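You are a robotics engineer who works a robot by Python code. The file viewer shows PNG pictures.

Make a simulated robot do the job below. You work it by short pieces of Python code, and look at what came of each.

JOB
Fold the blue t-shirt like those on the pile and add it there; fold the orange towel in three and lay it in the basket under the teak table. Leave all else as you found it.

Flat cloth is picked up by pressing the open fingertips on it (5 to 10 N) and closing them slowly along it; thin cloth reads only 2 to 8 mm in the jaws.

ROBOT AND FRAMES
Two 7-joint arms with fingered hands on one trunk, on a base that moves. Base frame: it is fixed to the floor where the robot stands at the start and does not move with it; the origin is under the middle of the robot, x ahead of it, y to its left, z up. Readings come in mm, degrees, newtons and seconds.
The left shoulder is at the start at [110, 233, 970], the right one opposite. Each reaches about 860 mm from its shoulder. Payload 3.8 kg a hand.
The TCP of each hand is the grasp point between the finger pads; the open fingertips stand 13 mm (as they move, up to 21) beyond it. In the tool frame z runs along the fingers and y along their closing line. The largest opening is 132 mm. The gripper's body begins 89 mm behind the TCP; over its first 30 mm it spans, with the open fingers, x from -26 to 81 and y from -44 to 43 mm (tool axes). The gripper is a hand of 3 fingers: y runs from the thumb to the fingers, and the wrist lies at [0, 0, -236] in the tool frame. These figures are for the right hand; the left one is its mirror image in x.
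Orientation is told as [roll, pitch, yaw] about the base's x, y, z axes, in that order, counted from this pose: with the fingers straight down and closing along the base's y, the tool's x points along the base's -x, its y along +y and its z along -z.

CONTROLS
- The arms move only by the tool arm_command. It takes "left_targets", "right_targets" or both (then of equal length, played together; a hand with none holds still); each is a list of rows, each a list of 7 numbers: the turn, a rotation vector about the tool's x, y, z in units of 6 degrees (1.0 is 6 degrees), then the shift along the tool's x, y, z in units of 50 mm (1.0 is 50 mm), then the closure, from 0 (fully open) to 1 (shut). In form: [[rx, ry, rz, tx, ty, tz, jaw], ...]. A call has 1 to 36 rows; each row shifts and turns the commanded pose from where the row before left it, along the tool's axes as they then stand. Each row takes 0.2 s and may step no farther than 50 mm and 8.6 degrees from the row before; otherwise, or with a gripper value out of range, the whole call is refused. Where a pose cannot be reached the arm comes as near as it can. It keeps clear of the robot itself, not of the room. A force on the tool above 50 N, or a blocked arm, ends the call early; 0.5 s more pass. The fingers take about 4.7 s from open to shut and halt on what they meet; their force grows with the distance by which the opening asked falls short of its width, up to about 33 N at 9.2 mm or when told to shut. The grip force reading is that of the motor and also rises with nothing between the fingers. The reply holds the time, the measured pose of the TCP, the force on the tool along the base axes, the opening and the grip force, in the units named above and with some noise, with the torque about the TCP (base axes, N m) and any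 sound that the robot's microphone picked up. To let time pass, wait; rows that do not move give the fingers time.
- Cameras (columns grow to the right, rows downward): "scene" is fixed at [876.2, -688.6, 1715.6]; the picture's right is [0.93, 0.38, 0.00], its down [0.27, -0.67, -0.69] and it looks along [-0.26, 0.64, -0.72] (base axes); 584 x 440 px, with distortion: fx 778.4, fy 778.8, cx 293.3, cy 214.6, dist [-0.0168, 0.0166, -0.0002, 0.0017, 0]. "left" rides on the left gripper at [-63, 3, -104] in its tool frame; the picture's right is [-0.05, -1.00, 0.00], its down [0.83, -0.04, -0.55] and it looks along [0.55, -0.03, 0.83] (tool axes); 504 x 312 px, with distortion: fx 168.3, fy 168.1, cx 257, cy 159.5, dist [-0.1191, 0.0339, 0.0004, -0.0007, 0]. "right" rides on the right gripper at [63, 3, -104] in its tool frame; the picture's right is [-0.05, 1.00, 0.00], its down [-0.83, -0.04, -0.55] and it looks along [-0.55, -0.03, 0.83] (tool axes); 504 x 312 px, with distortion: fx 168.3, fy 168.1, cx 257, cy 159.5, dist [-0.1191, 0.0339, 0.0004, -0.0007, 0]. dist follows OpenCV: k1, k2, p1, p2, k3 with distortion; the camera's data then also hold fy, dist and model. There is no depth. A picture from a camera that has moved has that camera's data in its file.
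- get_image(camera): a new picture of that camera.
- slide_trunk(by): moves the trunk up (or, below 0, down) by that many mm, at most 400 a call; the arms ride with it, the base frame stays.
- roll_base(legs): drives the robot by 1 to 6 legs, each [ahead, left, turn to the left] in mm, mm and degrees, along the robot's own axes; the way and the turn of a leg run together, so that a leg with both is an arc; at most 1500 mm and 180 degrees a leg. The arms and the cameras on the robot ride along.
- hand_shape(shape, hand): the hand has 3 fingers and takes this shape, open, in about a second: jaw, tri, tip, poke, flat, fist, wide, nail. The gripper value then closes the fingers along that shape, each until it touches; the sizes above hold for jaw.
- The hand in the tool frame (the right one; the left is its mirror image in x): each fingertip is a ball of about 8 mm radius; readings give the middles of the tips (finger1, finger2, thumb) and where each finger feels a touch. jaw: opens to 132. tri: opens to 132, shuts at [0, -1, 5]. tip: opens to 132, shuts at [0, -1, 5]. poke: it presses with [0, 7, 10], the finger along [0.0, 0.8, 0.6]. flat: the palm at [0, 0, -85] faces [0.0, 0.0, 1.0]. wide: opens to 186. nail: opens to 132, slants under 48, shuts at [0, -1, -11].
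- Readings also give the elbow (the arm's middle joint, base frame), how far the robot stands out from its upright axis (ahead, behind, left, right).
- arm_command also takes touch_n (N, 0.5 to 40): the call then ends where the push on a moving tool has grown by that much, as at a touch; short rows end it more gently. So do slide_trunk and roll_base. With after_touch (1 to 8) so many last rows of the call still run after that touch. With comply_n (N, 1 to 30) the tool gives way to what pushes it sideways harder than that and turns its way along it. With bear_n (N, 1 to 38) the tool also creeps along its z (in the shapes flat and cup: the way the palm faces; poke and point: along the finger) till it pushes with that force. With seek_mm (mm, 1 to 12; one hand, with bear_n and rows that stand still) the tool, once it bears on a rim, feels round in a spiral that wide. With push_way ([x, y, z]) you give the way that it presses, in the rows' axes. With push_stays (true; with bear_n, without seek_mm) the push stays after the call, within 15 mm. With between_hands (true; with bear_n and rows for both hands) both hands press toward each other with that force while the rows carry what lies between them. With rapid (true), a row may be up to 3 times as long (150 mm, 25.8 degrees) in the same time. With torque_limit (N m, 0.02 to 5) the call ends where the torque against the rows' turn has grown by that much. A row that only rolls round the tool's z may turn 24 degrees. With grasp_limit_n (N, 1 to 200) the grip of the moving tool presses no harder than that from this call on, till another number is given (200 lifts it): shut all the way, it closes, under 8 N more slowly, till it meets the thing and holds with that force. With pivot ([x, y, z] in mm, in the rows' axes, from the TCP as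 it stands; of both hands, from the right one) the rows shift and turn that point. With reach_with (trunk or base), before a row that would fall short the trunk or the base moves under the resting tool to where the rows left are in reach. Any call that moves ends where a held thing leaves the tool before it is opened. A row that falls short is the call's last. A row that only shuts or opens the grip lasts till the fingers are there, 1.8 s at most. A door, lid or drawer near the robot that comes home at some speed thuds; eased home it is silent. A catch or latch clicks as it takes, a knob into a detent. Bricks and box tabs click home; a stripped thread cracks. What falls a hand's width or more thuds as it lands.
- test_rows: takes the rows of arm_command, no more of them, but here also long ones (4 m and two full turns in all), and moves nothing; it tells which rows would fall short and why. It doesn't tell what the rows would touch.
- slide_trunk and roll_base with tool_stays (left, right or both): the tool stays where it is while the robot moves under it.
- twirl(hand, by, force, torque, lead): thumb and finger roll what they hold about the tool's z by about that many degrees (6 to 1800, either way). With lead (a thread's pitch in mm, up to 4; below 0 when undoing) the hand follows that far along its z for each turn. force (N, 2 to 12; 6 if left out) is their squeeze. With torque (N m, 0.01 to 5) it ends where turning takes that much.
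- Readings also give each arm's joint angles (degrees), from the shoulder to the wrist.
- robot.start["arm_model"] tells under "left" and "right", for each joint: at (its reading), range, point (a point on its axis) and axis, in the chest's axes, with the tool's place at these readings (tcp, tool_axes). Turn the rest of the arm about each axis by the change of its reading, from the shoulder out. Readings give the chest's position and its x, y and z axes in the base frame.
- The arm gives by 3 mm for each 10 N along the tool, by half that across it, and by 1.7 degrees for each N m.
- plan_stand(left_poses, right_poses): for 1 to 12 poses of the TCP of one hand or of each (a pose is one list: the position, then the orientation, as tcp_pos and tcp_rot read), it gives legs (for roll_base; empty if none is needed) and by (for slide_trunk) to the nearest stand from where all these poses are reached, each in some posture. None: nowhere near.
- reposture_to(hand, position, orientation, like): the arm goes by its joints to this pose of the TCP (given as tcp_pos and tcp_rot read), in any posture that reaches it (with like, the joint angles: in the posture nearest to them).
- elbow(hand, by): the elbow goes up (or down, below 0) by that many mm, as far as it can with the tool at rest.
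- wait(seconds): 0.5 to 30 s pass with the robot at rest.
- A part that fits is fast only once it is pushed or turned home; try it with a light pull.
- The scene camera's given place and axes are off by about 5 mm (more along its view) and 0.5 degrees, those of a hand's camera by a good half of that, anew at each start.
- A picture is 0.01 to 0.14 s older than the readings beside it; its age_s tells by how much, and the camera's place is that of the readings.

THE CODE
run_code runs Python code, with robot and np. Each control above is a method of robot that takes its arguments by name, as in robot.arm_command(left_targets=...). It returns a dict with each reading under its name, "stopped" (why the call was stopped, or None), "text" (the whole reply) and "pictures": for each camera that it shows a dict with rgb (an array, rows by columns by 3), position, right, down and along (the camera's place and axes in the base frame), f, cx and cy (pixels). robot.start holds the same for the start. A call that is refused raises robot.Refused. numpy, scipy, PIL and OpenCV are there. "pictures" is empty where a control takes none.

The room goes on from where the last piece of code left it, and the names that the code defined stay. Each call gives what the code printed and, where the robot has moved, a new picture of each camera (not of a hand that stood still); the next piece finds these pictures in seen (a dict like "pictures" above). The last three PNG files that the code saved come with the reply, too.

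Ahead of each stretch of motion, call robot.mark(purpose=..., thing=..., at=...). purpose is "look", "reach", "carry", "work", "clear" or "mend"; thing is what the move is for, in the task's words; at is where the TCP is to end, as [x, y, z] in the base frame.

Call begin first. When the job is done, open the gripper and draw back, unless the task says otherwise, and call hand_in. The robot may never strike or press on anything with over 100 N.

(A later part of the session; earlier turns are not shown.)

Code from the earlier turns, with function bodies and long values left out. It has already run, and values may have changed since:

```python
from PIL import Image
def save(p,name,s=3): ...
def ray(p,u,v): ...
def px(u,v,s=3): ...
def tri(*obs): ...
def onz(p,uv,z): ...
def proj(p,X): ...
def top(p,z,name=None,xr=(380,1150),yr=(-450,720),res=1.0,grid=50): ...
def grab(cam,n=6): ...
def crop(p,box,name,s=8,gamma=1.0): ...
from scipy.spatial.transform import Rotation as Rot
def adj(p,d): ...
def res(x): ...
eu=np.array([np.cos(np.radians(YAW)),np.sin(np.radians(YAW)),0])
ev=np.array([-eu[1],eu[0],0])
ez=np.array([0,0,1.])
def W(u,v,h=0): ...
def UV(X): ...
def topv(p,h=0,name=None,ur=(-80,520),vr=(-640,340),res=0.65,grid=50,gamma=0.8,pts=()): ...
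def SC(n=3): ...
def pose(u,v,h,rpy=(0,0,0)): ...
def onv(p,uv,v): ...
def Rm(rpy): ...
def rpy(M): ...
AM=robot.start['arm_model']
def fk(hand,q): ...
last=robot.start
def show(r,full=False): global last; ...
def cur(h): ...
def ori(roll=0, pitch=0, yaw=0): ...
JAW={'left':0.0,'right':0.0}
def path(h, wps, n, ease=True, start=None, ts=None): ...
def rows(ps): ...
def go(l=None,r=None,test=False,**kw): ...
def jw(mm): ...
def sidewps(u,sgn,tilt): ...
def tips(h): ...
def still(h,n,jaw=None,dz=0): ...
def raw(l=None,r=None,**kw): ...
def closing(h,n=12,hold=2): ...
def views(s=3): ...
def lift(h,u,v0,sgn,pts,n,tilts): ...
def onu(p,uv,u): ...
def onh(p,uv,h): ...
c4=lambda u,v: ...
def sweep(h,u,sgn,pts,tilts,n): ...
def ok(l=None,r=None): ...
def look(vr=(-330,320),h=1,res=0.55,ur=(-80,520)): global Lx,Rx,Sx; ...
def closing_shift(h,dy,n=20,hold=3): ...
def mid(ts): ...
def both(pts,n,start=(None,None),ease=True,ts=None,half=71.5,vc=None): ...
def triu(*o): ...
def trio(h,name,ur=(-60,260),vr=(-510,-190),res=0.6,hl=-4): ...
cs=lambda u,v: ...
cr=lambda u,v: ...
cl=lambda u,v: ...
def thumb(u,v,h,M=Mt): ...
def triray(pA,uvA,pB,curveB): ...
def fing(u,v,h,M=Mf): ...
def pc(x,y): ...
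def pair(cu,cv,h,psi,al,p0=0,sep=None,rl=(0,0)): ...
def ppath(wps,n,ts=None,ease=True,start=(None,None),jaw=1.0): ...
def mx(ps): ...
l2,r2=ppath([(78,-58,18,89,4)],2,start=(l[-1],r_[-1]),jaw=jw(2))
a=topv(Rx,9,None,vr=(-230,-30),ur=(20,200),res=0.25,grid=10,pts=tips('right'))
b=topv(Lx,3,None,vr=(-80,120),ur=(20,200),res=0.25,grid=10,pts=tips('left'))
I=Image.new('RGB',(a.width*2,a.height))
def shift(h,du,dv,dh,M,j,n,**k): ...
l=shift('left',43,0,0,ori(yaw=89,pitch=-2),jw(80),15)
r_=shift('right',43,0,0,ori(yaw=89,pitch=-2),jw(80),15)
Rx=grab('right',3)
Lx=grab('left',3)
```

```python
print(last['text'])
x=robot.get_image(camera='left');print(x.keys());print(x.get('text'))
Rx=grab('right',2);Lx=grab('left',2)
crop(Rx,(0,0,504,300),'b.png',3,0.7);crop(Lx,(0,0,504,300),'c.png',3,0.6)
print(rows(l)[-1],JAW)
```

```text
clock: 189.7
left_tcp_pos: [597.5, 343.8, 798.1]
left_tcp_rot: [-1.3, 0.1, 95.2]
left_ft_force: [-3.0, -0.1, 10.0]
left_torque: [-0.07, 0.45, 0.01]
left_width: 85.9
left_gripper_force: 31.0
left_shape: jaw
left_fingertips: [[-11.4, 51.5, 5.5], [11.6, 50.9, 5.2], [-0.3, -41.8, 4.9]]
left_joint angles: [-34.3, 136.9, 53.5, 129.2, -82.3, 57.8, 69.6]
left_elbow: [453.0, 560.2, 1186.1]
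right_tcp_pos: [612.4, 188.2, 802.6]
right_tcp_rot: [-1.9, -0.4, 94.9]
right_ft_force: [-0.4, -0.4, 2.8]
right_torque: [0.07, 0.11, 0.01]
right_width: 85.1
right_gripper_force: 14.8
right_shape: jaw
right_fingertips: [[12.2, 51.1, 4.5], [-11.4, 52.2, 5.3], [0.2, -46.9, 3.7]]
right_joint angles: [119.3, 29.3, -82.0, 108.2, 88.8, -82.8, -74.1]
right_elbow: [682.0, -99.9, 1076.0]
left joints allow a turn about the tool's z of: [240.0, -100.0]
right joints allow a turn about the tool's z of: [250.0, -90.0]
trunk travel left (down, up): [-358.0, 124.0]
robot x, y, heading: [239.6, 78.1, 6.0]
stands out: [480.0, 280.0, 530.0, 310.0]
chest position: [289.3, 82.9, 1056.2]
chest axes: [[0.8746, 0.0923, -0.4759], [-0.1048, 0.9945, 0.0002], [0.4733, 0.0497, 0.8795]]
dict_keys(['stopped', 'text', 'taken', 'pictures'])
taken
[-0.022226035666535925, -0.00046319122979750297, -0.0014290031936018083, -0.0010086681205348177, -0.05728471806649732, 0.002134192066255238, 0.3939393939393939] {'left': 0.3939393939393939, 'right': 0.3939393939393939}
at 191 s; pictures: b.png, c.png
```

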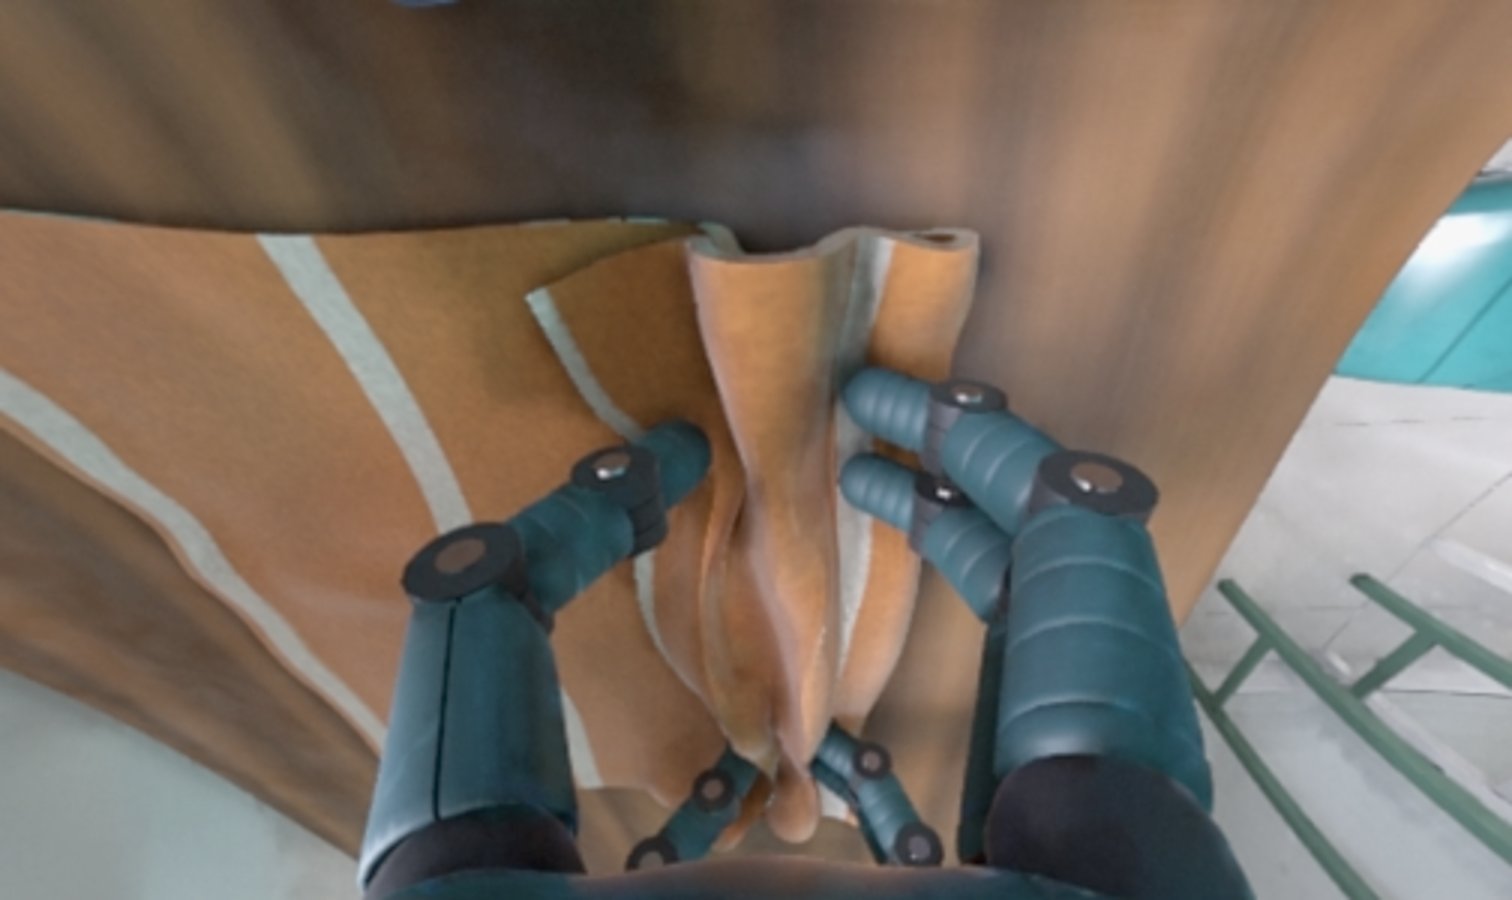

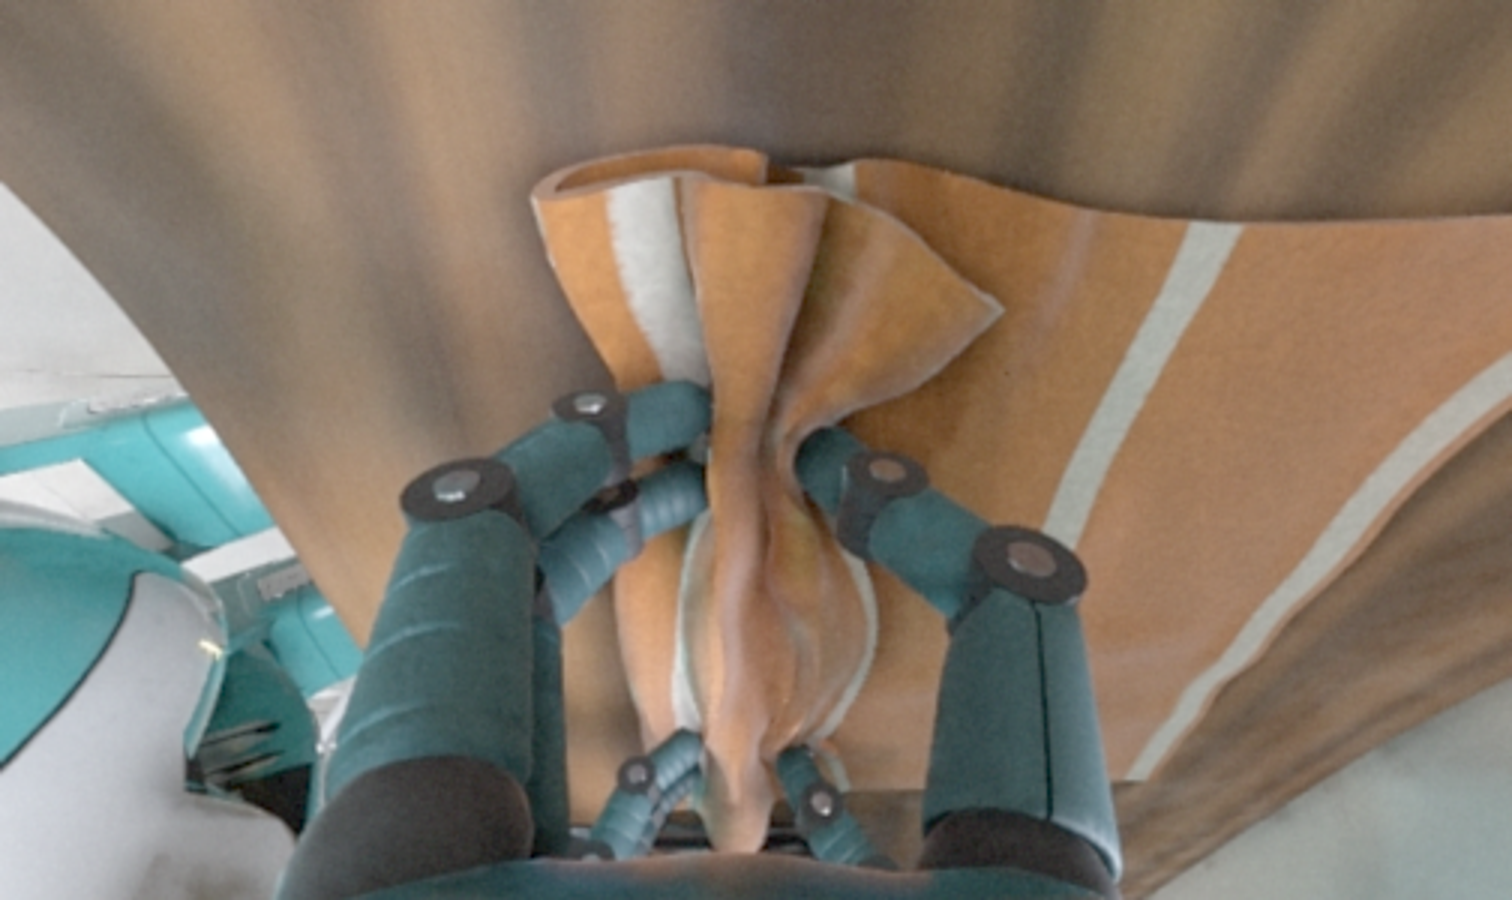

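```python
r=show(robot.wait(seconds=0.5))
print(np.round(tips('left')),np.round(tips('right')))
print(last['text'])
```

```text
t 191.6 stopped None
left uvh [125.3  19.8  15.2] rot [-2.  -0.1 95.2] F [-0.4, 0.3, 8.2] w 23.0 gf 1.1 q [-34.1, 136.8, 53.4, 129.6, -83.2, 57.7, 70.4] elb [  3.  249.6 404. ]
right uvh [ 122.4 -136.8   19.4] rot [-1.9 -0.4 94.9] F [-0.7, -0.1, 2.5] w 33.9 gf 0.7 q [119.3, 29.3, -82.0, 108.4, 88.6, -82.8, -73.8] elb [ 162.4 -430.5  293. ]
left_mean force: [-0.46, 0.32, 8.22] | left_fingertips: [[-11.9, 19.8, 4.4], [12.0, 18.1, 4.1], [0.9, -17.2, 4.6]] | right_mean force: [-0.74, -0.05, 2.56] | right_fingertips: [[12.3, 25.5, 4.8], [-12.4, 26.3, 4.5], [-0.1, -23.1, 3.3]] | trunk travel left (down, up): [-358.0, 124.0] | robot x, y, heading: [239.7, 78.1, 6.0] | chest position: [289.6, 83.0, 1056.2]
[[106.  32.  10.]
 [107.   8.  10.]
 [143.  19.  11.]] [[  97. -149.   14.]
 [  96. -124.   14.]
 [ 146. -137.   17.]]
clock: 191.6
left_tcp_pos: [598.6, 344.1, 798.2]
left_tcp_rot: [-2.0, -0.1, 95.2]
left_ft_force: [-0.4, 0.3, 8.2]
left_mean force: [-0.46, 0.32, 8.22]
left_torque: [0.04, 0.09, 0.0]
left_width: 23.0
left_gripper_force: 1.1
left_shape: jaw
left_fingertips: [[-11.9, 19.8, 4.4], [12.0, 18.1, 4.1], [0.9, -17.2, 4.6]]
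left_joint angles: [-34.1, 136.8, 53.4, 129.6, -83.2, 57.7, 70.4]
left_elbow: [453.2, 560.1, 1187.0]
right_tcp_pos: [611.9, 188.1, 802.4]
right_tcp_rot: [-1.9, -0.4, 94.9]
right_ft_force: [-0.7, -0.1, 2.5]
right_mean force: [-0.74, -0.05, 2.56]
right_torque: [0.01, 0.0, 0.0]
right_width: 33.9
right_gripper_force: 0.7
right_shape: jaw
right_fingertips: [[12.3, 25.5, 4.8], [-12.4, 26.3, 4.5], [-0.1, -23.1, 3.3]]
right_joint angles: [119.3, 29.3, -82.0, 108.4, 88.6, -82.8, -73.8]
right_elbow: [682.0, -99.9, 1076.0]
trunk travel left (down, up): [-358.0, 124.0]
robot x, y, heading: [239.7, 78.1, 6.0]
stands out: [480.0, 280.0, 530.0, 310.0]
chest position: [289.6, 83.0, 1056.2]
chest axes: [[0.8746, 0.0921, -0.4761], [-0.1046, 0.9945, 0.0002], [0.4735, 0.0497, 0.8794]]
at 192 s; pictures: scene, right, left
```

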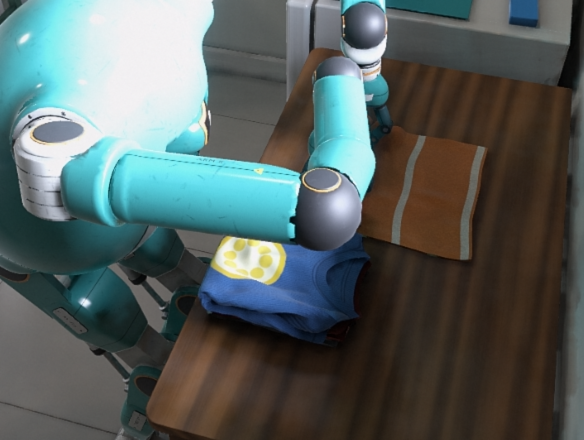

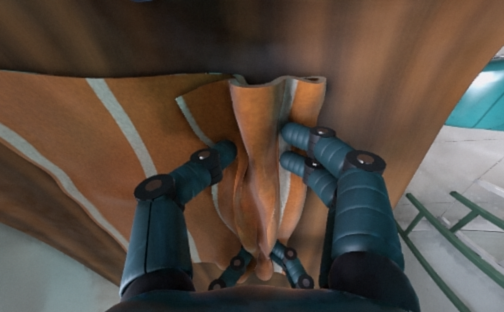

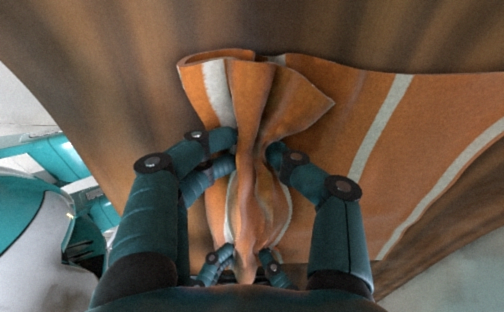

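```python
robot.mark(purpose="mend",thing="orange towel",at=[float(x) for x in W(135,-58,48)])
def seq(h,pts):
    p,M=cur(h);out=[(p,M,JAW[h])]
    for du,dh,pt,j in pts: out.append((p+du*eu+dh*ez,ori(yaw=89,pitch=pt),jw(j)))
    return out
l=seq('left',[(0.3*(i+1),0.8,-1.5,110) for i in range(12)]+[(5,8,-1.5,110),(7,20,-1,110),(10,32,-1,85)])
r_=seq('right',[(0.3*(i+1),-0.8,-0.3,110) for i in range(10)]+[(4,6,-0.5,110),(6,16,-0.5,110),(8,24,-1,90),(10,28,-1,85),(12,30,-1,85)])
print(len(l),len(r_))
if ok(l,r_): r=go(l,r_)
print(np.round(tips('left')),np.round(tips('right')))
look(vr=(-300,200),h=6,res=0.55,ur=(-40,500))
```

```text
16 16
t 196.3 stopped None
left uvh [134.8  21.1  44.2] rot [-1.   0.1 94.7] F [-0.1, 0.1, 0.0] w 93.8 gf 12.2 q [-30.5, 135.5, 55.0, 127.1, -76.4, 62.0, 64.8] elb [ -5.7 252.7 412.1]
right uvh [ 135.2 -136.6   48.9] rot [-1.   0.3 94.9] F [-0.1, -0.1, 0.0] w 78.9 gf 0.1 q [121.3, 30.0, -79.2, 105.3, 93.0, -85.8, -77.4] elb [ 161.2 -431.5  308.1]
left_fingertips: [[-12.1, 52.9, 4.6], [11.6, 54.0, 4.6], [-0.2, -54.6, 4.1]] | right_fingertips: [[11.9, 44.1, 5.8], [-11.7, 44.0, 6.7], [-0.2, -46.9, 5.3]] | left joints allow a turn about the tool's z of: [230.0, -110.0] | right joints allow a turn about the tool's z of: [250.0, -90.0] | trunk travel left (down, up): [-357.0, 124.0] | robot x, y, heading: [239.7, 78.1, 6.0] | chest position: [289.8, 83.5, 1056.0]
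[[ 82.  34.  39.]
 [ 81.  11.  39.]
 [190.  20.  41.]] [[  91. -148.   42.]
 [  92. -124.   41.]
 [ 182. -137.   44.]]
at 196 s; pictures: scene, right, left, t1.png, b.png, c.png
```

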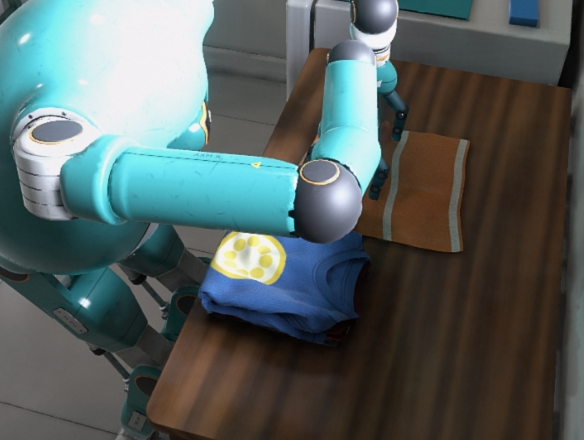

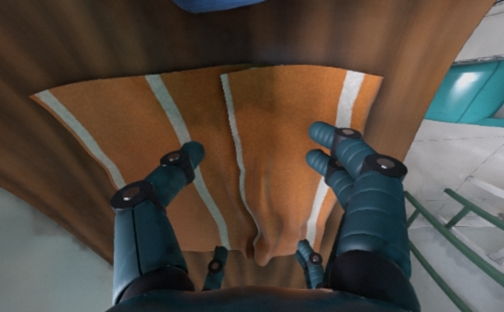

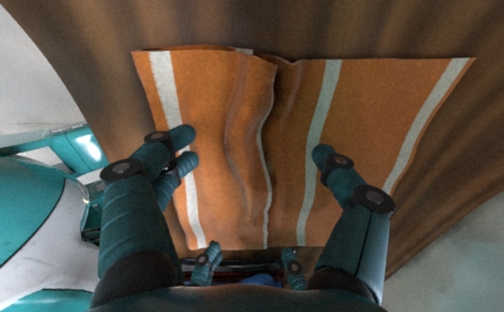

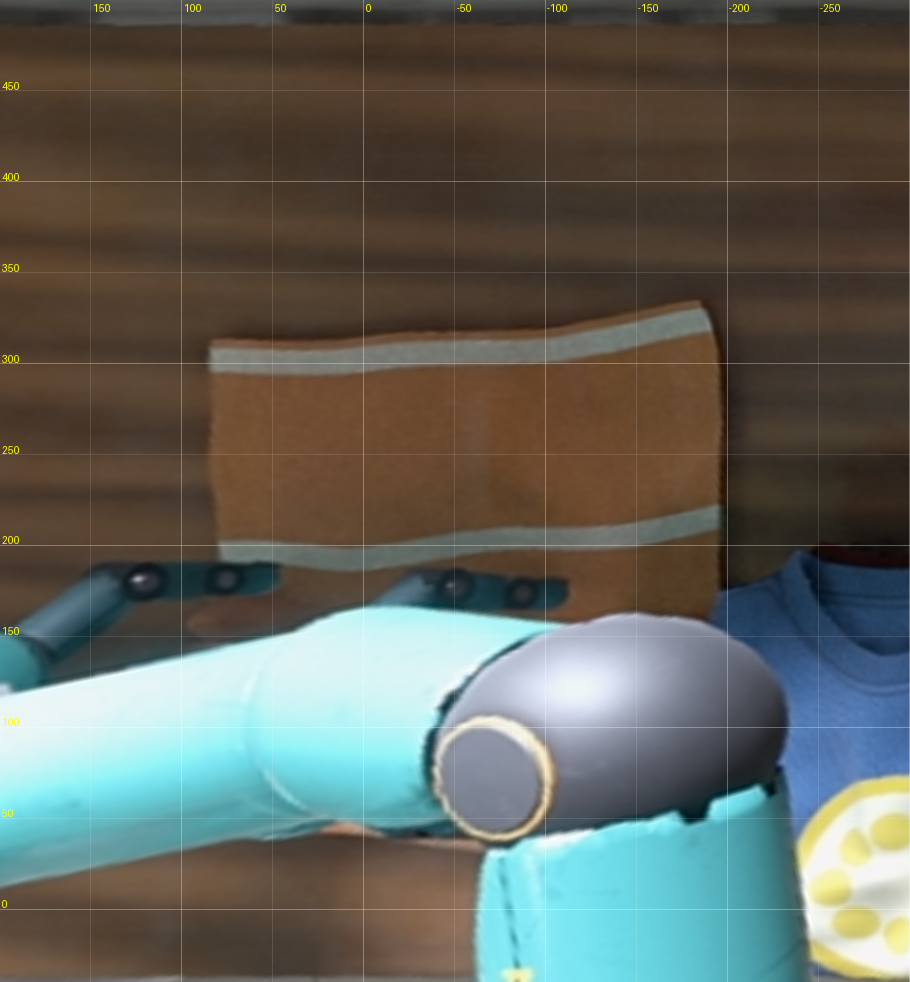

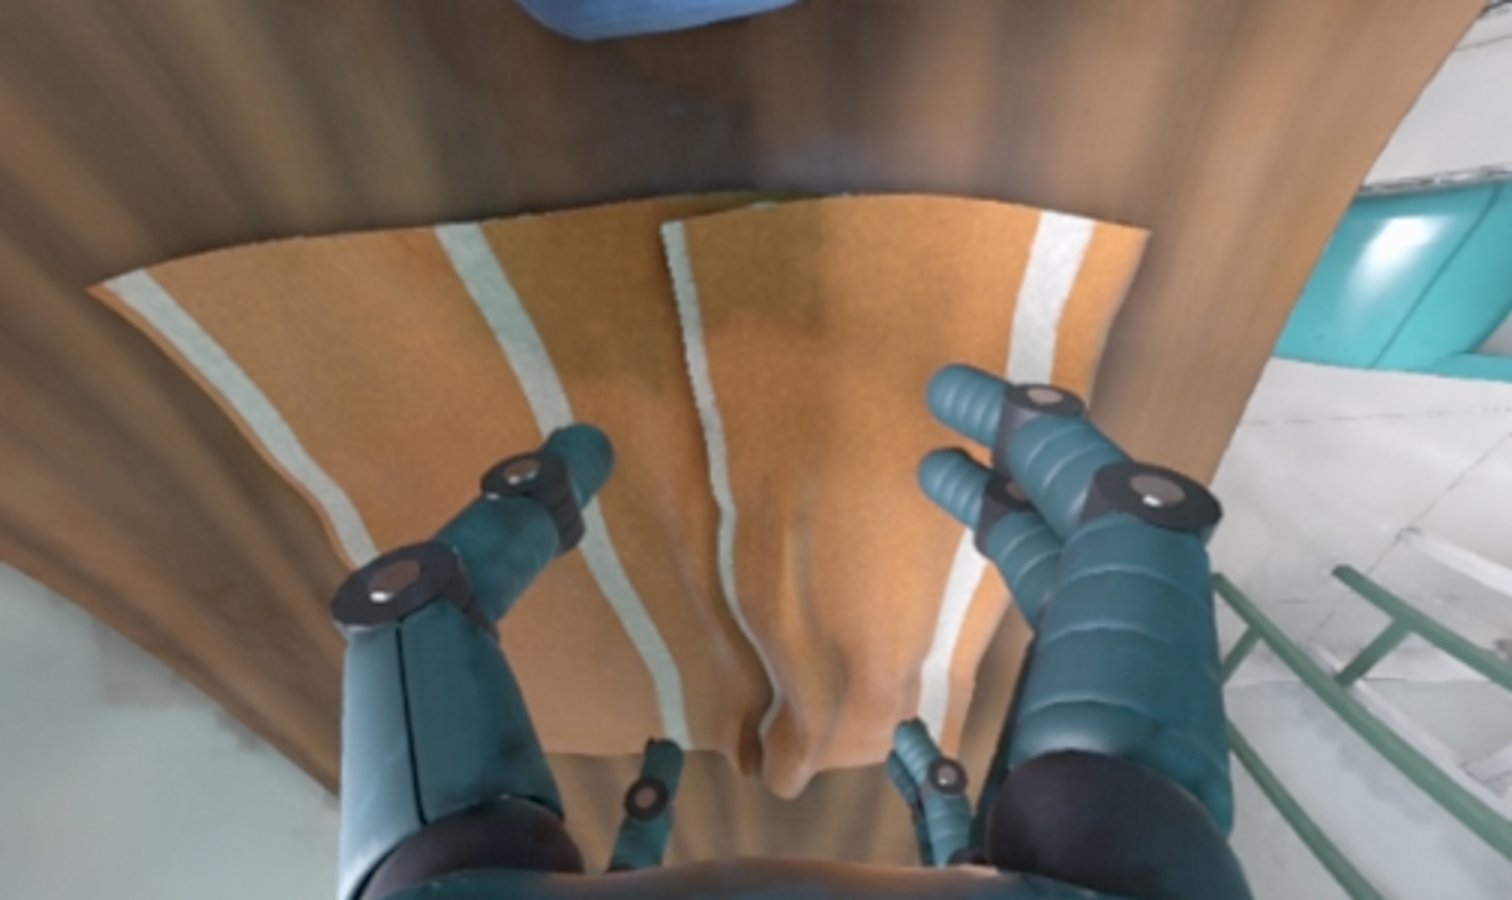

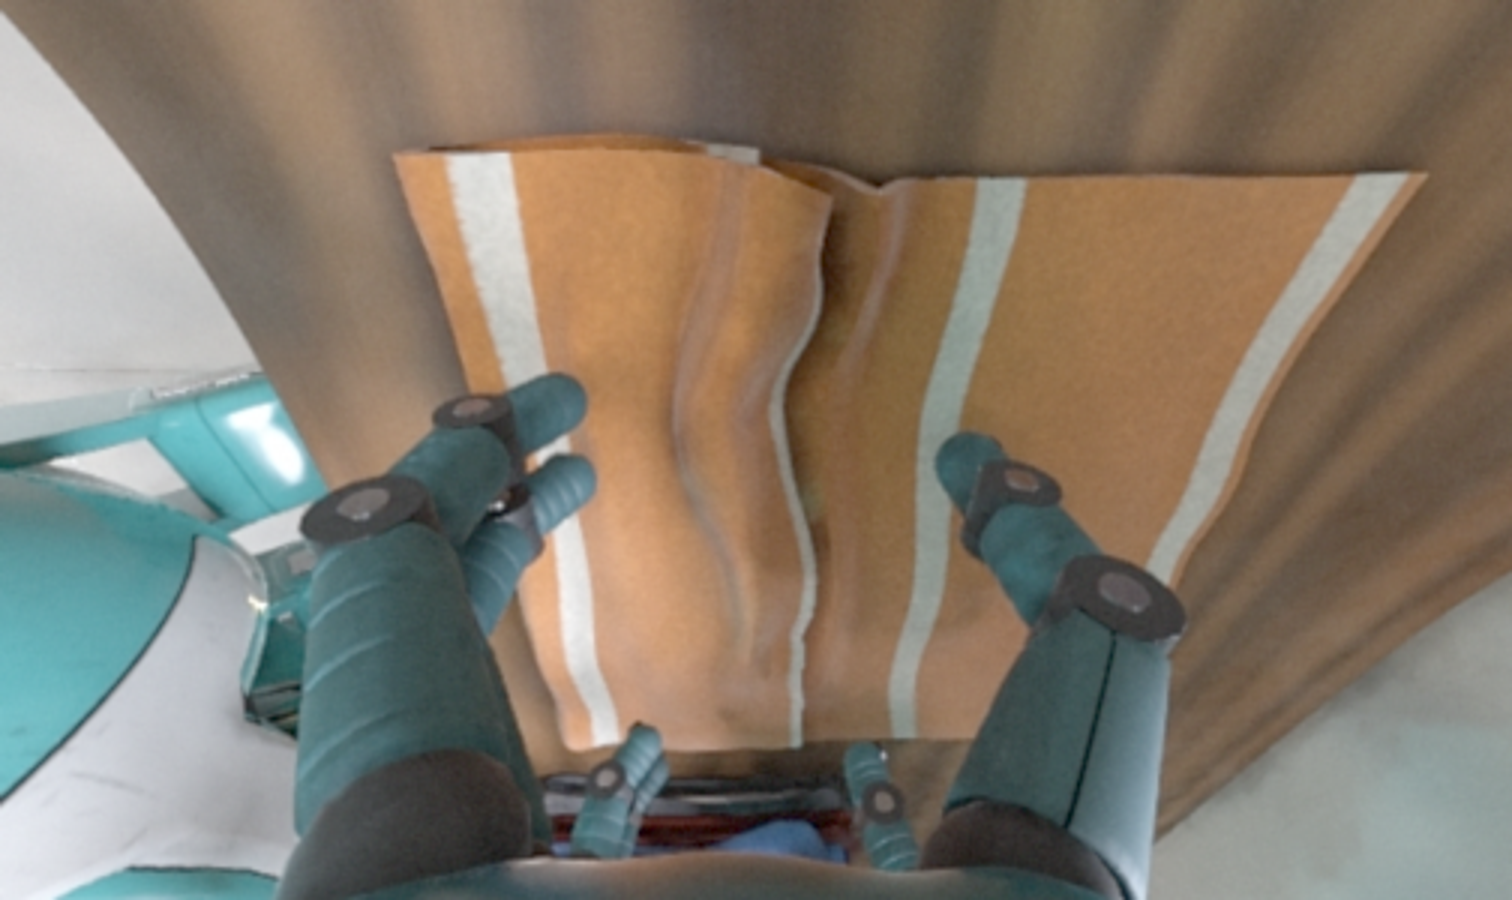

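```python
a=topv(Rx,5,None,vr=(-240,-20),ur=(10,370),res=0.4,grid=20,pts=tips('right'))
b=topv(Lx,-1,None,vr=(-90,130),ur=(10,370),res=0.4,grid=20,pts=tips('left'))
I=Image.new('RGB',(a.width*2,a.height));I.paste(b,(0,0));I.paste(a,(a.width,0));I.save('t1.png')
```

```text
at 196 s; pictures: t1.png
```

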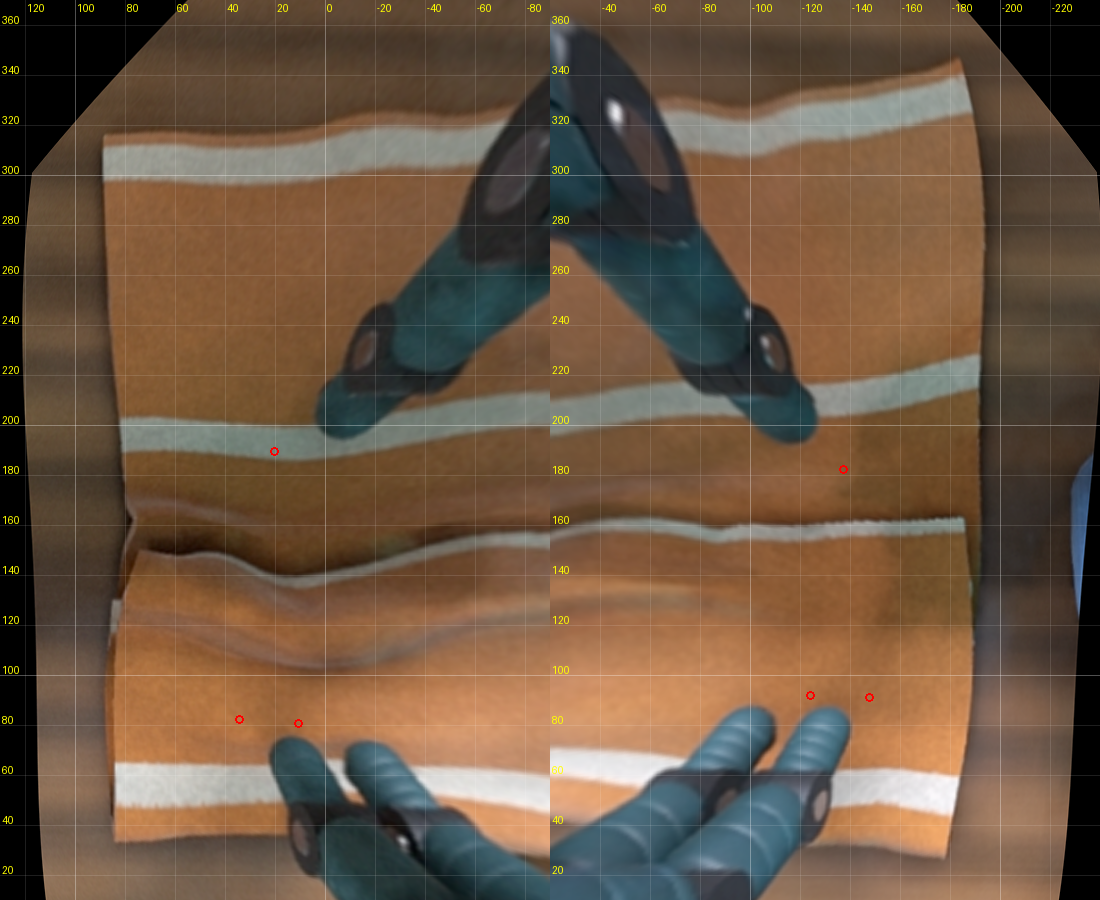

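```python
robot.mark(purpose="reach",thing="orange towel",at=[float(x) for x in W(298,-51,16)])
ML=ori(yaw=91);MR=ori(yaw=94)
l=path('left',[(W(210,29,52),ori(yaw=90),jw(55)),(W(286,38,30),ML,jw(33))],12)
r_=path('right',[(W(220,-138,58),ori(yaw=92),jw(50)),(W(305,-140,36),MR,jw(33))],12)
if ok(l,r_): r=go(l,r_)
Rx=grab('right',3);Lx=grab('left',3)
a=topv(Rx,4,None,vr=(-230,-70),ur=(220,380),res=0.2,grid=10,pts=tips('right'))
b=topv(Lx,-2,None,vr=(-40,120),ur=(220,380),res=0.2,grid=10,pts=tips('left'))
I=Image.new('RGB',(a.width*2,a.height));I.paste(b,(0,0));I.paste(a,(a.width,0));I.save('t1.png')
print(np.round(tips('left')),np.round(tips('right')))
```

```text
t 199.5 stopped None
left uvh [284.6  39.6  30.2] rot [ 0.  -0.1 97.1] F [0.1, 0.1, 0.1] w 29.9 gf 0.0 q [-66.0, 146.7, 92.2, 88.2, -81.5, 78.7, 45.8] elb [ 55.4 224.1 321. ]
right uvh [ 304.8 -139.8   35.5] rot [ 0.1 -0.2 99.7] F [-0.2, 0.2, 0.0] w 31.4 gf 0.0 q [119.9, 24.0, -80.0, 64.8, 94.2, -86.2, -117.3] elb [ 160.5 -401.3  289. ]
left_fingertips: [[-12.4, 24.2, 5.3], [12.4, 24.4, 4.9], [0.4, -25.5, 4.8]] | right_fingertips: [[12.8, 23.8, 6.0], [-11.8, 24.3, 6.1], [0.2, -25.1, 3.2]] | left joints allow a turn about the tool's z of: [0.0, 0.0] | right joints allow a turn about the tool's z of: [290.0, -50.0] | trunk travel left (down, up): [-357.0, 124.0] | robot x, y, heading: [239.7, 78.1, 6.0] | chest position: [290.1, 83.3, 1055.2]
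[[260.  52.  25.]
 [260.  27.  25.]
 [310.  40.  25.]] [[ 282. -154.   30.]
 [ 280. -130.   30.]
 [ 330. -138.   32.]]
at 199 s; pictures: scene, right, left, t1.png
```

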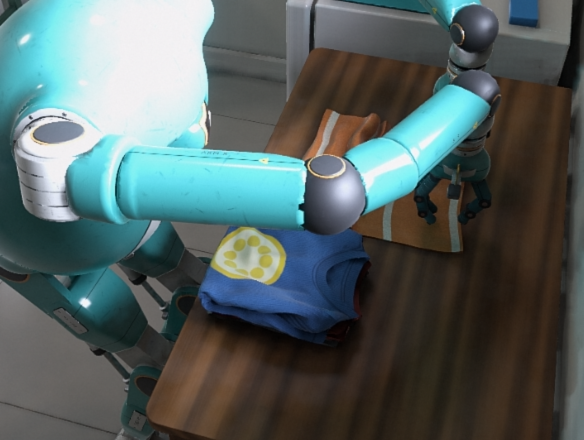

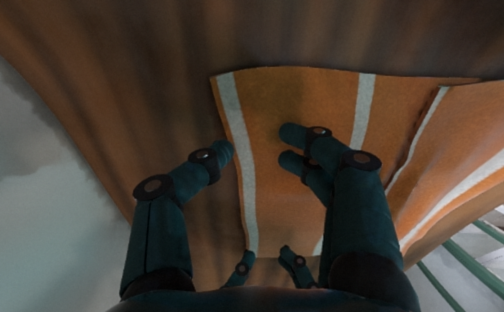

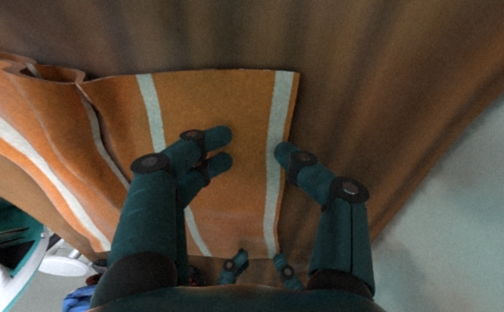

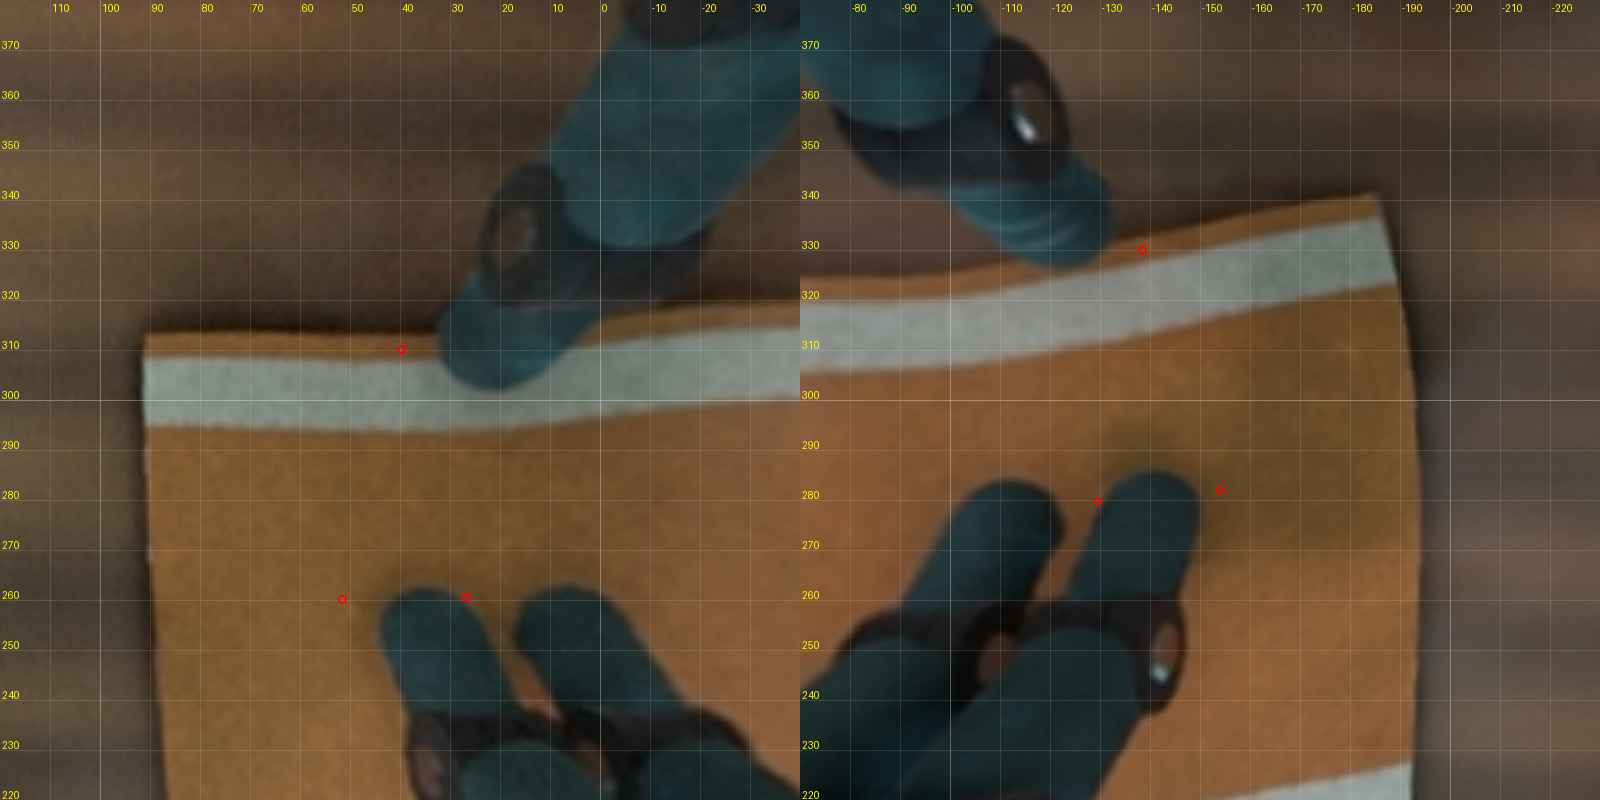

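```python
for j in robot.start['arm_model']['left']['joints'] if isinstance(robot.start['arm_model']['left'],dict) and 'joints' in robot.start['arm_model']['left'] else []: print(j['range'],j['at'])
print(robot.start['arm_model']['left'].keys() if isinstance(robot.start['arm_model']['left'],dict) else type(robot.start['arm_model']['left']))
ML=ori(yaw=91,pitch=1);MR=ori(yaw=94,pitch=2.5)
l=path('left',[(W(283,39,12),ML,JAW['left'])],3)
r_=path('right',[(W(303,-140,18),MR,JAW['right'])],3)
SEP=180.
l2,r2=ppath([(345,-50,26,90,0),(300,-50,85,90,3),(200,-50,125,90,5),(130,-50,65,90,3),(105,-50,32,90,0)],26,start=(l[-1],r_[-1]))
print(ok(l+l2[1:],r_+r2[1:]))
```

```text
dict_keys(['at', 'range', 'point', 'axis', 'slides', 'tcp', 'tool_axes'])
left hand would fall short: row 1, 2, 4, 5, 6, 7 (row 1: joint 1, 2 at its end (1 is at the shoulder); short by 6.0 mm and 1.0 degrees; another posture of the arm reaches the last pose; with reach_with the robot looks for a place from which the rows are in reach)
left fingertips at the last pose, as now bent (base frame): [[553.0, 370.0, 804.0], [556.0, 346.0, 804.0], [603.0, 363.0, 803.0]]
right fingertips at the last pose, as now bent (base frame): [[573.0, 168.0, 809.0], [570.0, 192.0, 809.0], [620.0, 185.0, 811.0]]
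False
at 199 s; pictures: scene
```

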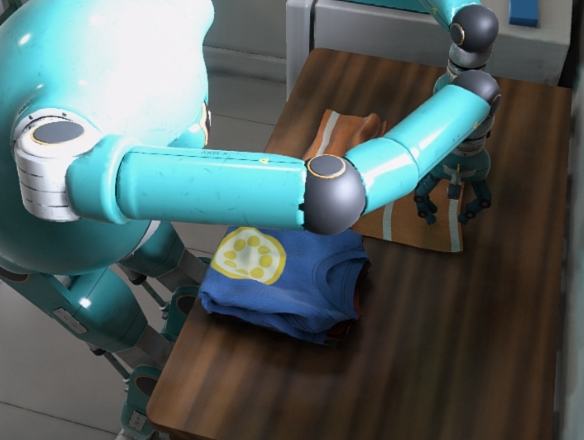

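```python
am=robot.start['arm_model']['left']
print(am['range'],am['at']);print(np.round(am['point']));print(np.round(am['axis'],2));print(am['slides'])
print(last['left_joint angles'],last['left_elbow'],UV(np.array(last['left_elbow'])))
```

```text
[[-66.0, 170.0], [-23.0, 147.0], [-147.0, 147.0], [2.0, 144.0], [-164.0, 164.0], [-115.0, 115.0], [-172.0, 172.0]] [135.55, 84.68, -74.07, 118.93, -65.8, 97.94, -23.56]
[[ 20. 174.   0.]
 [ 34. 233.  33.]
 [ 60. 310.  85.]
 [133. 474. 226.]
 [170. 399. 281.]
 [219. 215. 350.]
 [250. 215. 304.]]
[[ 0.   -0.96 -0.3 ]
 [-0.71 -0.21  0.67]
 [-0.27 -0.8  -0.53]
 [ 0.86  0.05 -0.5 ]
 [-0.24  0.91 -0.34]
 [ 0.76  0.4   0.52]
 [-0.57  0.    0.82]]
[False, False, False, False, False, False, False]
[-66.0, 146.7, 92.2, 88.2, -81.5, 78.7, 45.8] [508.0, 540.1, 1104.0] [ 55.4 224.1 321. ]
at 199 s; pictures: none, as the robot has not moved
```

```python
from scipy.optimize import least_squares
def chest():
    return np.array(last['chest position']),np.array(last['chest axes']).T
def fkb(h,q,ch=None):
    c,A=chest() if ch is None else ch
    p,M,pts=fk(h,q);return c+A@p,A@M,c+pts@A.T
q0=np.array(last['left_joint angles']);p,M,pts=fkb('left',q0)
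print(UV(p),UV(cur('left')[0]),np.degrees(Rot.from_matrix(M.T@cur('left')[1]).magnitude()));print([np.round(UV(x)) for x in pts])
def ik(h,P,M,qs,w=0.02,ch=None):
    rg=np.array(AM[h]['range']);qs=np.array(qs,float)
    def f(q):
        p,R,_=fkb(h,q,ch);return np.r_[p-P,5*np.degrees(Rot.from_matrix(M.T@R).as_rotvec()),w*(q-qs)]
    s=least_squares(f,np.clip(qs,rg[:,0]+1,rg[:,1]-1),bounds=(rg[:,0],rg[:,1]));return s.x,np.linalg.norm(s.fun[:6])
for st in ((283,39,90),(200,80,100),(140,110,100)):
    qa,e=ik('left',W(*st),ori(yaw=91),q0)
    qb,e2=ik('left',W(283,39,80),ori(yaw=91),[114,55,-88,88,-81,79,46])
    print(st,np.round(qa),round(e,1),np.round(qb),round(e2,1))
    for t in np.linspace(0,1,7):
        p,R,pts=fkb('left',qa+(qb-qa)*t);print('   ',np.round(UV(p)),np.round(UV(pts[3])),round(float(np.degrees(np.arccos(-R[2,2])))))
```

```text
[284.3  39.7  30. ] [284.6  39.6  30.2] 0.017953343712394015
[array([-191.,  -34.,  263.]), array([-202.,   32.,  282.]), array([-131.,   96.,  295.]), array([ 55., 224., 321.]), array([143., 179., 306.]), array([284.,  39., 266.]), array([284.,  39., 211.])]
(283, 39, 90) [-61. 145.  95.  88. -78.  86.  45.] 0.0 [119.  75. -86.  99. -79.  83.  50.] 0.0
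code88:20: RuntimeWarning: invalid value encountered in arccos
  p,R,pts=fkb('left',qa+(qb-qa)*t);print('   ',np.round(UV(p)),np.round(UV(pts[3])),round(float(np.degrees(np.arccos(-R[2,2])))))
Traceback (most recent call last):
  File "code88", line 20, in <module>
    p,R,pts=fkb('left',qa+(qb-qa)*t);print('   ',np.round(UV(p)),np.round(UV(pts[3])),round(float(np.degrees(np.arccos(-R[2,2])))))
                                                                                      ~~~~~^^^^^^^^^^^^^^^^^^^^^^^^^^^^^^^^^^^^^^^
ValueError: cannot convert float NaN to integer
at 199 s; pictures: none, as the robot has not moved
```

```python
for st in ((283,39,90),(200,80,100),(140,110,100)):
    qa,e=ik('left',W(*st),ori(yaw=91),q0)
    qb,e2=ik('left',W(283,39,80),ori(yaw=91),[114,55,-88,88,-81,79,46])
    print(st,np.round(qa),round(e,1),np.round(qb),round(e2,1))
    for t in np.linspace(0,1,9):
        p,R,pts=fkb('left',qa+(qb-qa)*t);print('   ',np.round(UV(p)),np.round(UV(pts[3])),round(float(np.degrees(np.arccos(np.clip(-R[2,2],-1,1))))))
```

```text
(283, 39, 90) [-61. 145.  95.  88. -78.  86.  45.] 0.0 [119.  75. -86.  99. -79.  83.  50.] 0.0
    [283.  39.  90.] [ 50. 226. 343.] 0
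    [291. 142. 155.] [  5. 250. 400.] 12
    [271. 237. 196.] [-50. 280. 420.] 17
    [240. 300. 193.] [-93. 310. 403.] 15
    [226. 312. 151.] [-108.  333.  362.] 10
    [236. 270. 100.] [-87. 340. 317.] 8
    [259. 189.  68.] [-38. 326. 292.] 10
    [276. 101.  62.] [ 21. 293. 300.] 8
    [283.  39.  80.] [ 68. 245. 345.] 0
(200, 80, 100) [-61. 129.  96. 109. -77.  85.  50.] 0.0 [119.  75. -86.  99. -79.  83.  50.] 0.0
    [200.  80. 100.] [-16. 286. 356.] 0
    [208. 153. 128.] [-54. 300. 383.] 7
    [203. 213. 140.] [-91. 318. 382.] 8
    [198. 245. 127.] [-112.  335.  356.] 7
    [204. 238.  97.] [-107.  344.  318.] 7
    [223. 196.  67.] [-75. 340. 286.] 11
    [246. 134.  52.] [-24. 321. 275.] 12
    [266.  74.  56.] [ 30. 288. 294.] 9
    [283.  39.  80.] [ 68. 245. 345.] 0
(140, 110, 100) [-62. 117.  96. 121. -77.  84.  51.] 0.0 [119.  75. -86.  99. -79.  83.  50.] 0.0
    [140. 110. 100.] [-74. 318. 362.] 0
    [150. 160. 110.] [-102.  328.  367.] 3
    [156. 196. 107.] [-123.  339.  350.] 4
    [166. 207.  90.] [-127.  348.  319.] 7
    [184. 190.  66.] [-107.  349.  285.] 11
    [209. 148.  48.] [-67. 338. 262.] 14
    [235.  98.  42.] [-14. 316. 262.] 15
    [258.  56.  52.] [ 35. 284. 290.] 10
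    [283.  39.  80.] [ 68. 245. 345.] 0
at 199 s; pictures: none, as the robot has not moved
```

```python
robot.mark(purpose="mend",thing="orange towel",at=[float(x) for x in W(268,45,72)])
l=path('left',[(W(250,52,72),ori(yaw=91),JAW['left']),(W(200,80,100),ori(yaw=91),JAW['left'])],6)
g=ok(l);print(g)
if g:
    r=go(l)
    qb,e2=ik('left',W(268,45,72),ori(yaw=91),[116,60,-86,95,-81,79,48]);print(np.round(qb),e2)
    try:
        r=show(robot.reposture_to(hand='left',position=[float(x) for x in W(268,45,72)],orientation=[float(x) for x in rpy(ori(yaw=91))],like=[float(x) for x in qb]))
    except robot.Refused as e: print('refused',e)
```

```text
True
t 201.1 stopped None
left uvh [200.6  78.4  99.8] rot [-0.2  0.2 97. ] F [0.1, 0.0, 0.2] w 30.7 gf 0.1 q [-46.1, 129.6, 77.9, 109.0, -72.9, 79.4, 49.0] elb [-18.3 278.8 380.9]
right uvh [ 304.7 -139.8   35.7] rot [ 0.1 -0.2 99.7] F [0.0, 0.0, 0.1] w 31.4 gf 0.0 q [119.5, 23.9, -79.7, 64.8, 93.7, -86.3, -117.3] elb [ 159.5 -401.2  288. ]
left_fingertips: [[-12.2, 24.7, 6.5], [12.4, 24.4, 4.9], [-1.2, -25.1, 4.0]] | right_fingertips: [[12.8, 23.8, 6.0], [-11.8, 24.3, 6.1], [0.2, -25.1, 3.2]] | left joints allow a turn about the tool's z of: [220.0, -120.0] | trunk travel left (down, up): [-357.0, 124.0] | robot x, y, heading: [239.7, 78.1, 6.0] | chest position: [289.7, 83.4, 1056.7]
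[117.  78. -86. 103. -80.  82.  52.] 0.002453577988350911
t 207.2 stopped None
left uvh [268.3  45.   71.9] rot [-0.2  0.2 96.9] F [-0.1, 0.4, -0.2] w 30.7 gf 0.0 q [114.2, 77.5, -81.9, 103.4, -80.7, 83.4, 51.9] elb [ 58.  256.9 336. ]
right uvh [ 304.8 -140.    35.6] rot [ 0.1 -0.2 99.7] F [0.0, 0.0, -0.1] w 31.4 gf 0.1 q [119.4, 23.9, -79.7, 64.8, 93.7, -86.3, -117.3] elb [ 159.3 -400.9  289. ]
left_fingertips: [[-12.2, 24.7, 6.5], [12.4, 24.4, 4.9], [-1.2, -25.1, 4.0]] | right_fingertips: [[12.8, 23.8, 6.0], [-11.8, 24.3, 6.1], [0.2, -25.1, 3.2]] | trunk travel left (down, up): [-357.0, 124.0] | robot x, y, heading: [239.7, 78.1, 6.0] | chest position: [289.9, 83.3, 1057.1]
at 207 s; pictures: scene, left
```

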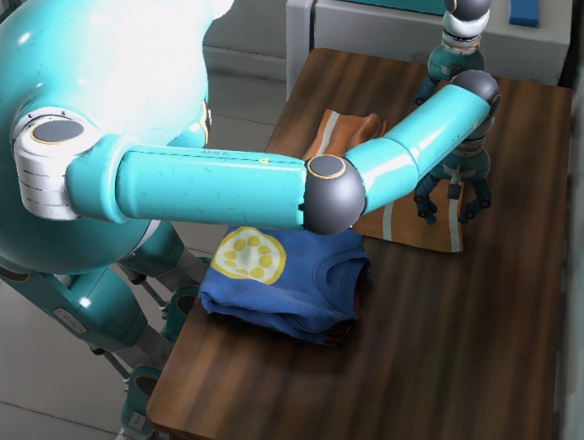

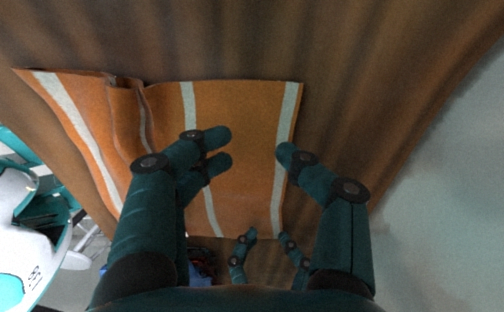

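```python
Lx=grab('left',3)
print([np.round(onh(Lx,q,-2)) for q in ((303.5,83),(298,108),(293,135))])
robot.mark(purpose="reach",thing="orange towel",at=[float(x) for x in W(293,-51,14)])
ML=ori(yaw=91,pitch=1.5);MR=ori(yaw=94,pitch=2.5)
l=path('left',[(W(281,40,36),ML,JAW['left']),(W(283.5,39,18),ML,JAW['left'])],6)
r_=path('right',[(W(303.5,-140,22),MR,JAW['right'])],6)
if ok(l,r_): r=go(l,r_)
Rx=grab('right',3);Lx=grab('left',3)
a=topv(Rx,4,None,vr=(-230,-70),ur=(220,380),res=0.2,grid=10,pts=tips('right'))
b=topv(Lx,-2,None,vr=(-40,120),ur=(220,380),res=0.2,grid=10,pts=tips('left'))
I=Image.new('RGB',(a.width*2,a.height));I.paste(b,(0,0));I.paste(a,(a.width,0));I.save('t1.png')
print(np.round(tips('left')),np.round(tips('right')))
```

```text
[array([313.,  84.,  -2.]), array([312.,  58.,  -2.]), array([312.,  25.,  -2.])]
t 208.9 stopped None
left uvh [282.7  39.3  17.9] rot [ 1.7 -0.3 96.9] F [-0.1, -0.3, 0.3] w 30.7 gf 0.1 q [109.3, 72.0, -83.6, 97.7, -83.7, 80.1, 50.5] elb [ 78.5 241.7 310.1]
right uvh [ 303.9 -140.    22. ] rot [  2.5   0.  100.2] F [-0.1, 0.1, -0.1] w 31.4 gf 0.0 q [118.1, 22.2, -79.7, 61.2, 94.5, -87.0, -120.1] elb [ 159.  -393.8  279.1]
left_fingertips: [[-12.2, 24.7, 6.5], [12.4, 24.4, 4.9], [-1.2, -25.1, 4.0]] | right_fingertips: [[12.8, 23.8, 6.0], [-11.8, 24.3, 6.1], [0.2, -25.1, 3.2]] | left joints allow a turn about the tool's z of: [220.0, -120.0] | right joints allow a turn about the tool's z of: [290.0, -50.0] | trunk travel left (down, up): [-357.0, 124.0] | robot x, y, heading: [239.7, 78.1, 6.0] | chest position: [289.9, 83.4, 1057.1]
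[[258.  51.  12.]
 [258.  26.  14.]
 [308.  41.  13.]] [[ 281. -155.   17.]
 [ 278. -130.   17.]
 [ 329. -138.   18.]]
at 209 s; pictures: scene, right, left, t1.png
```

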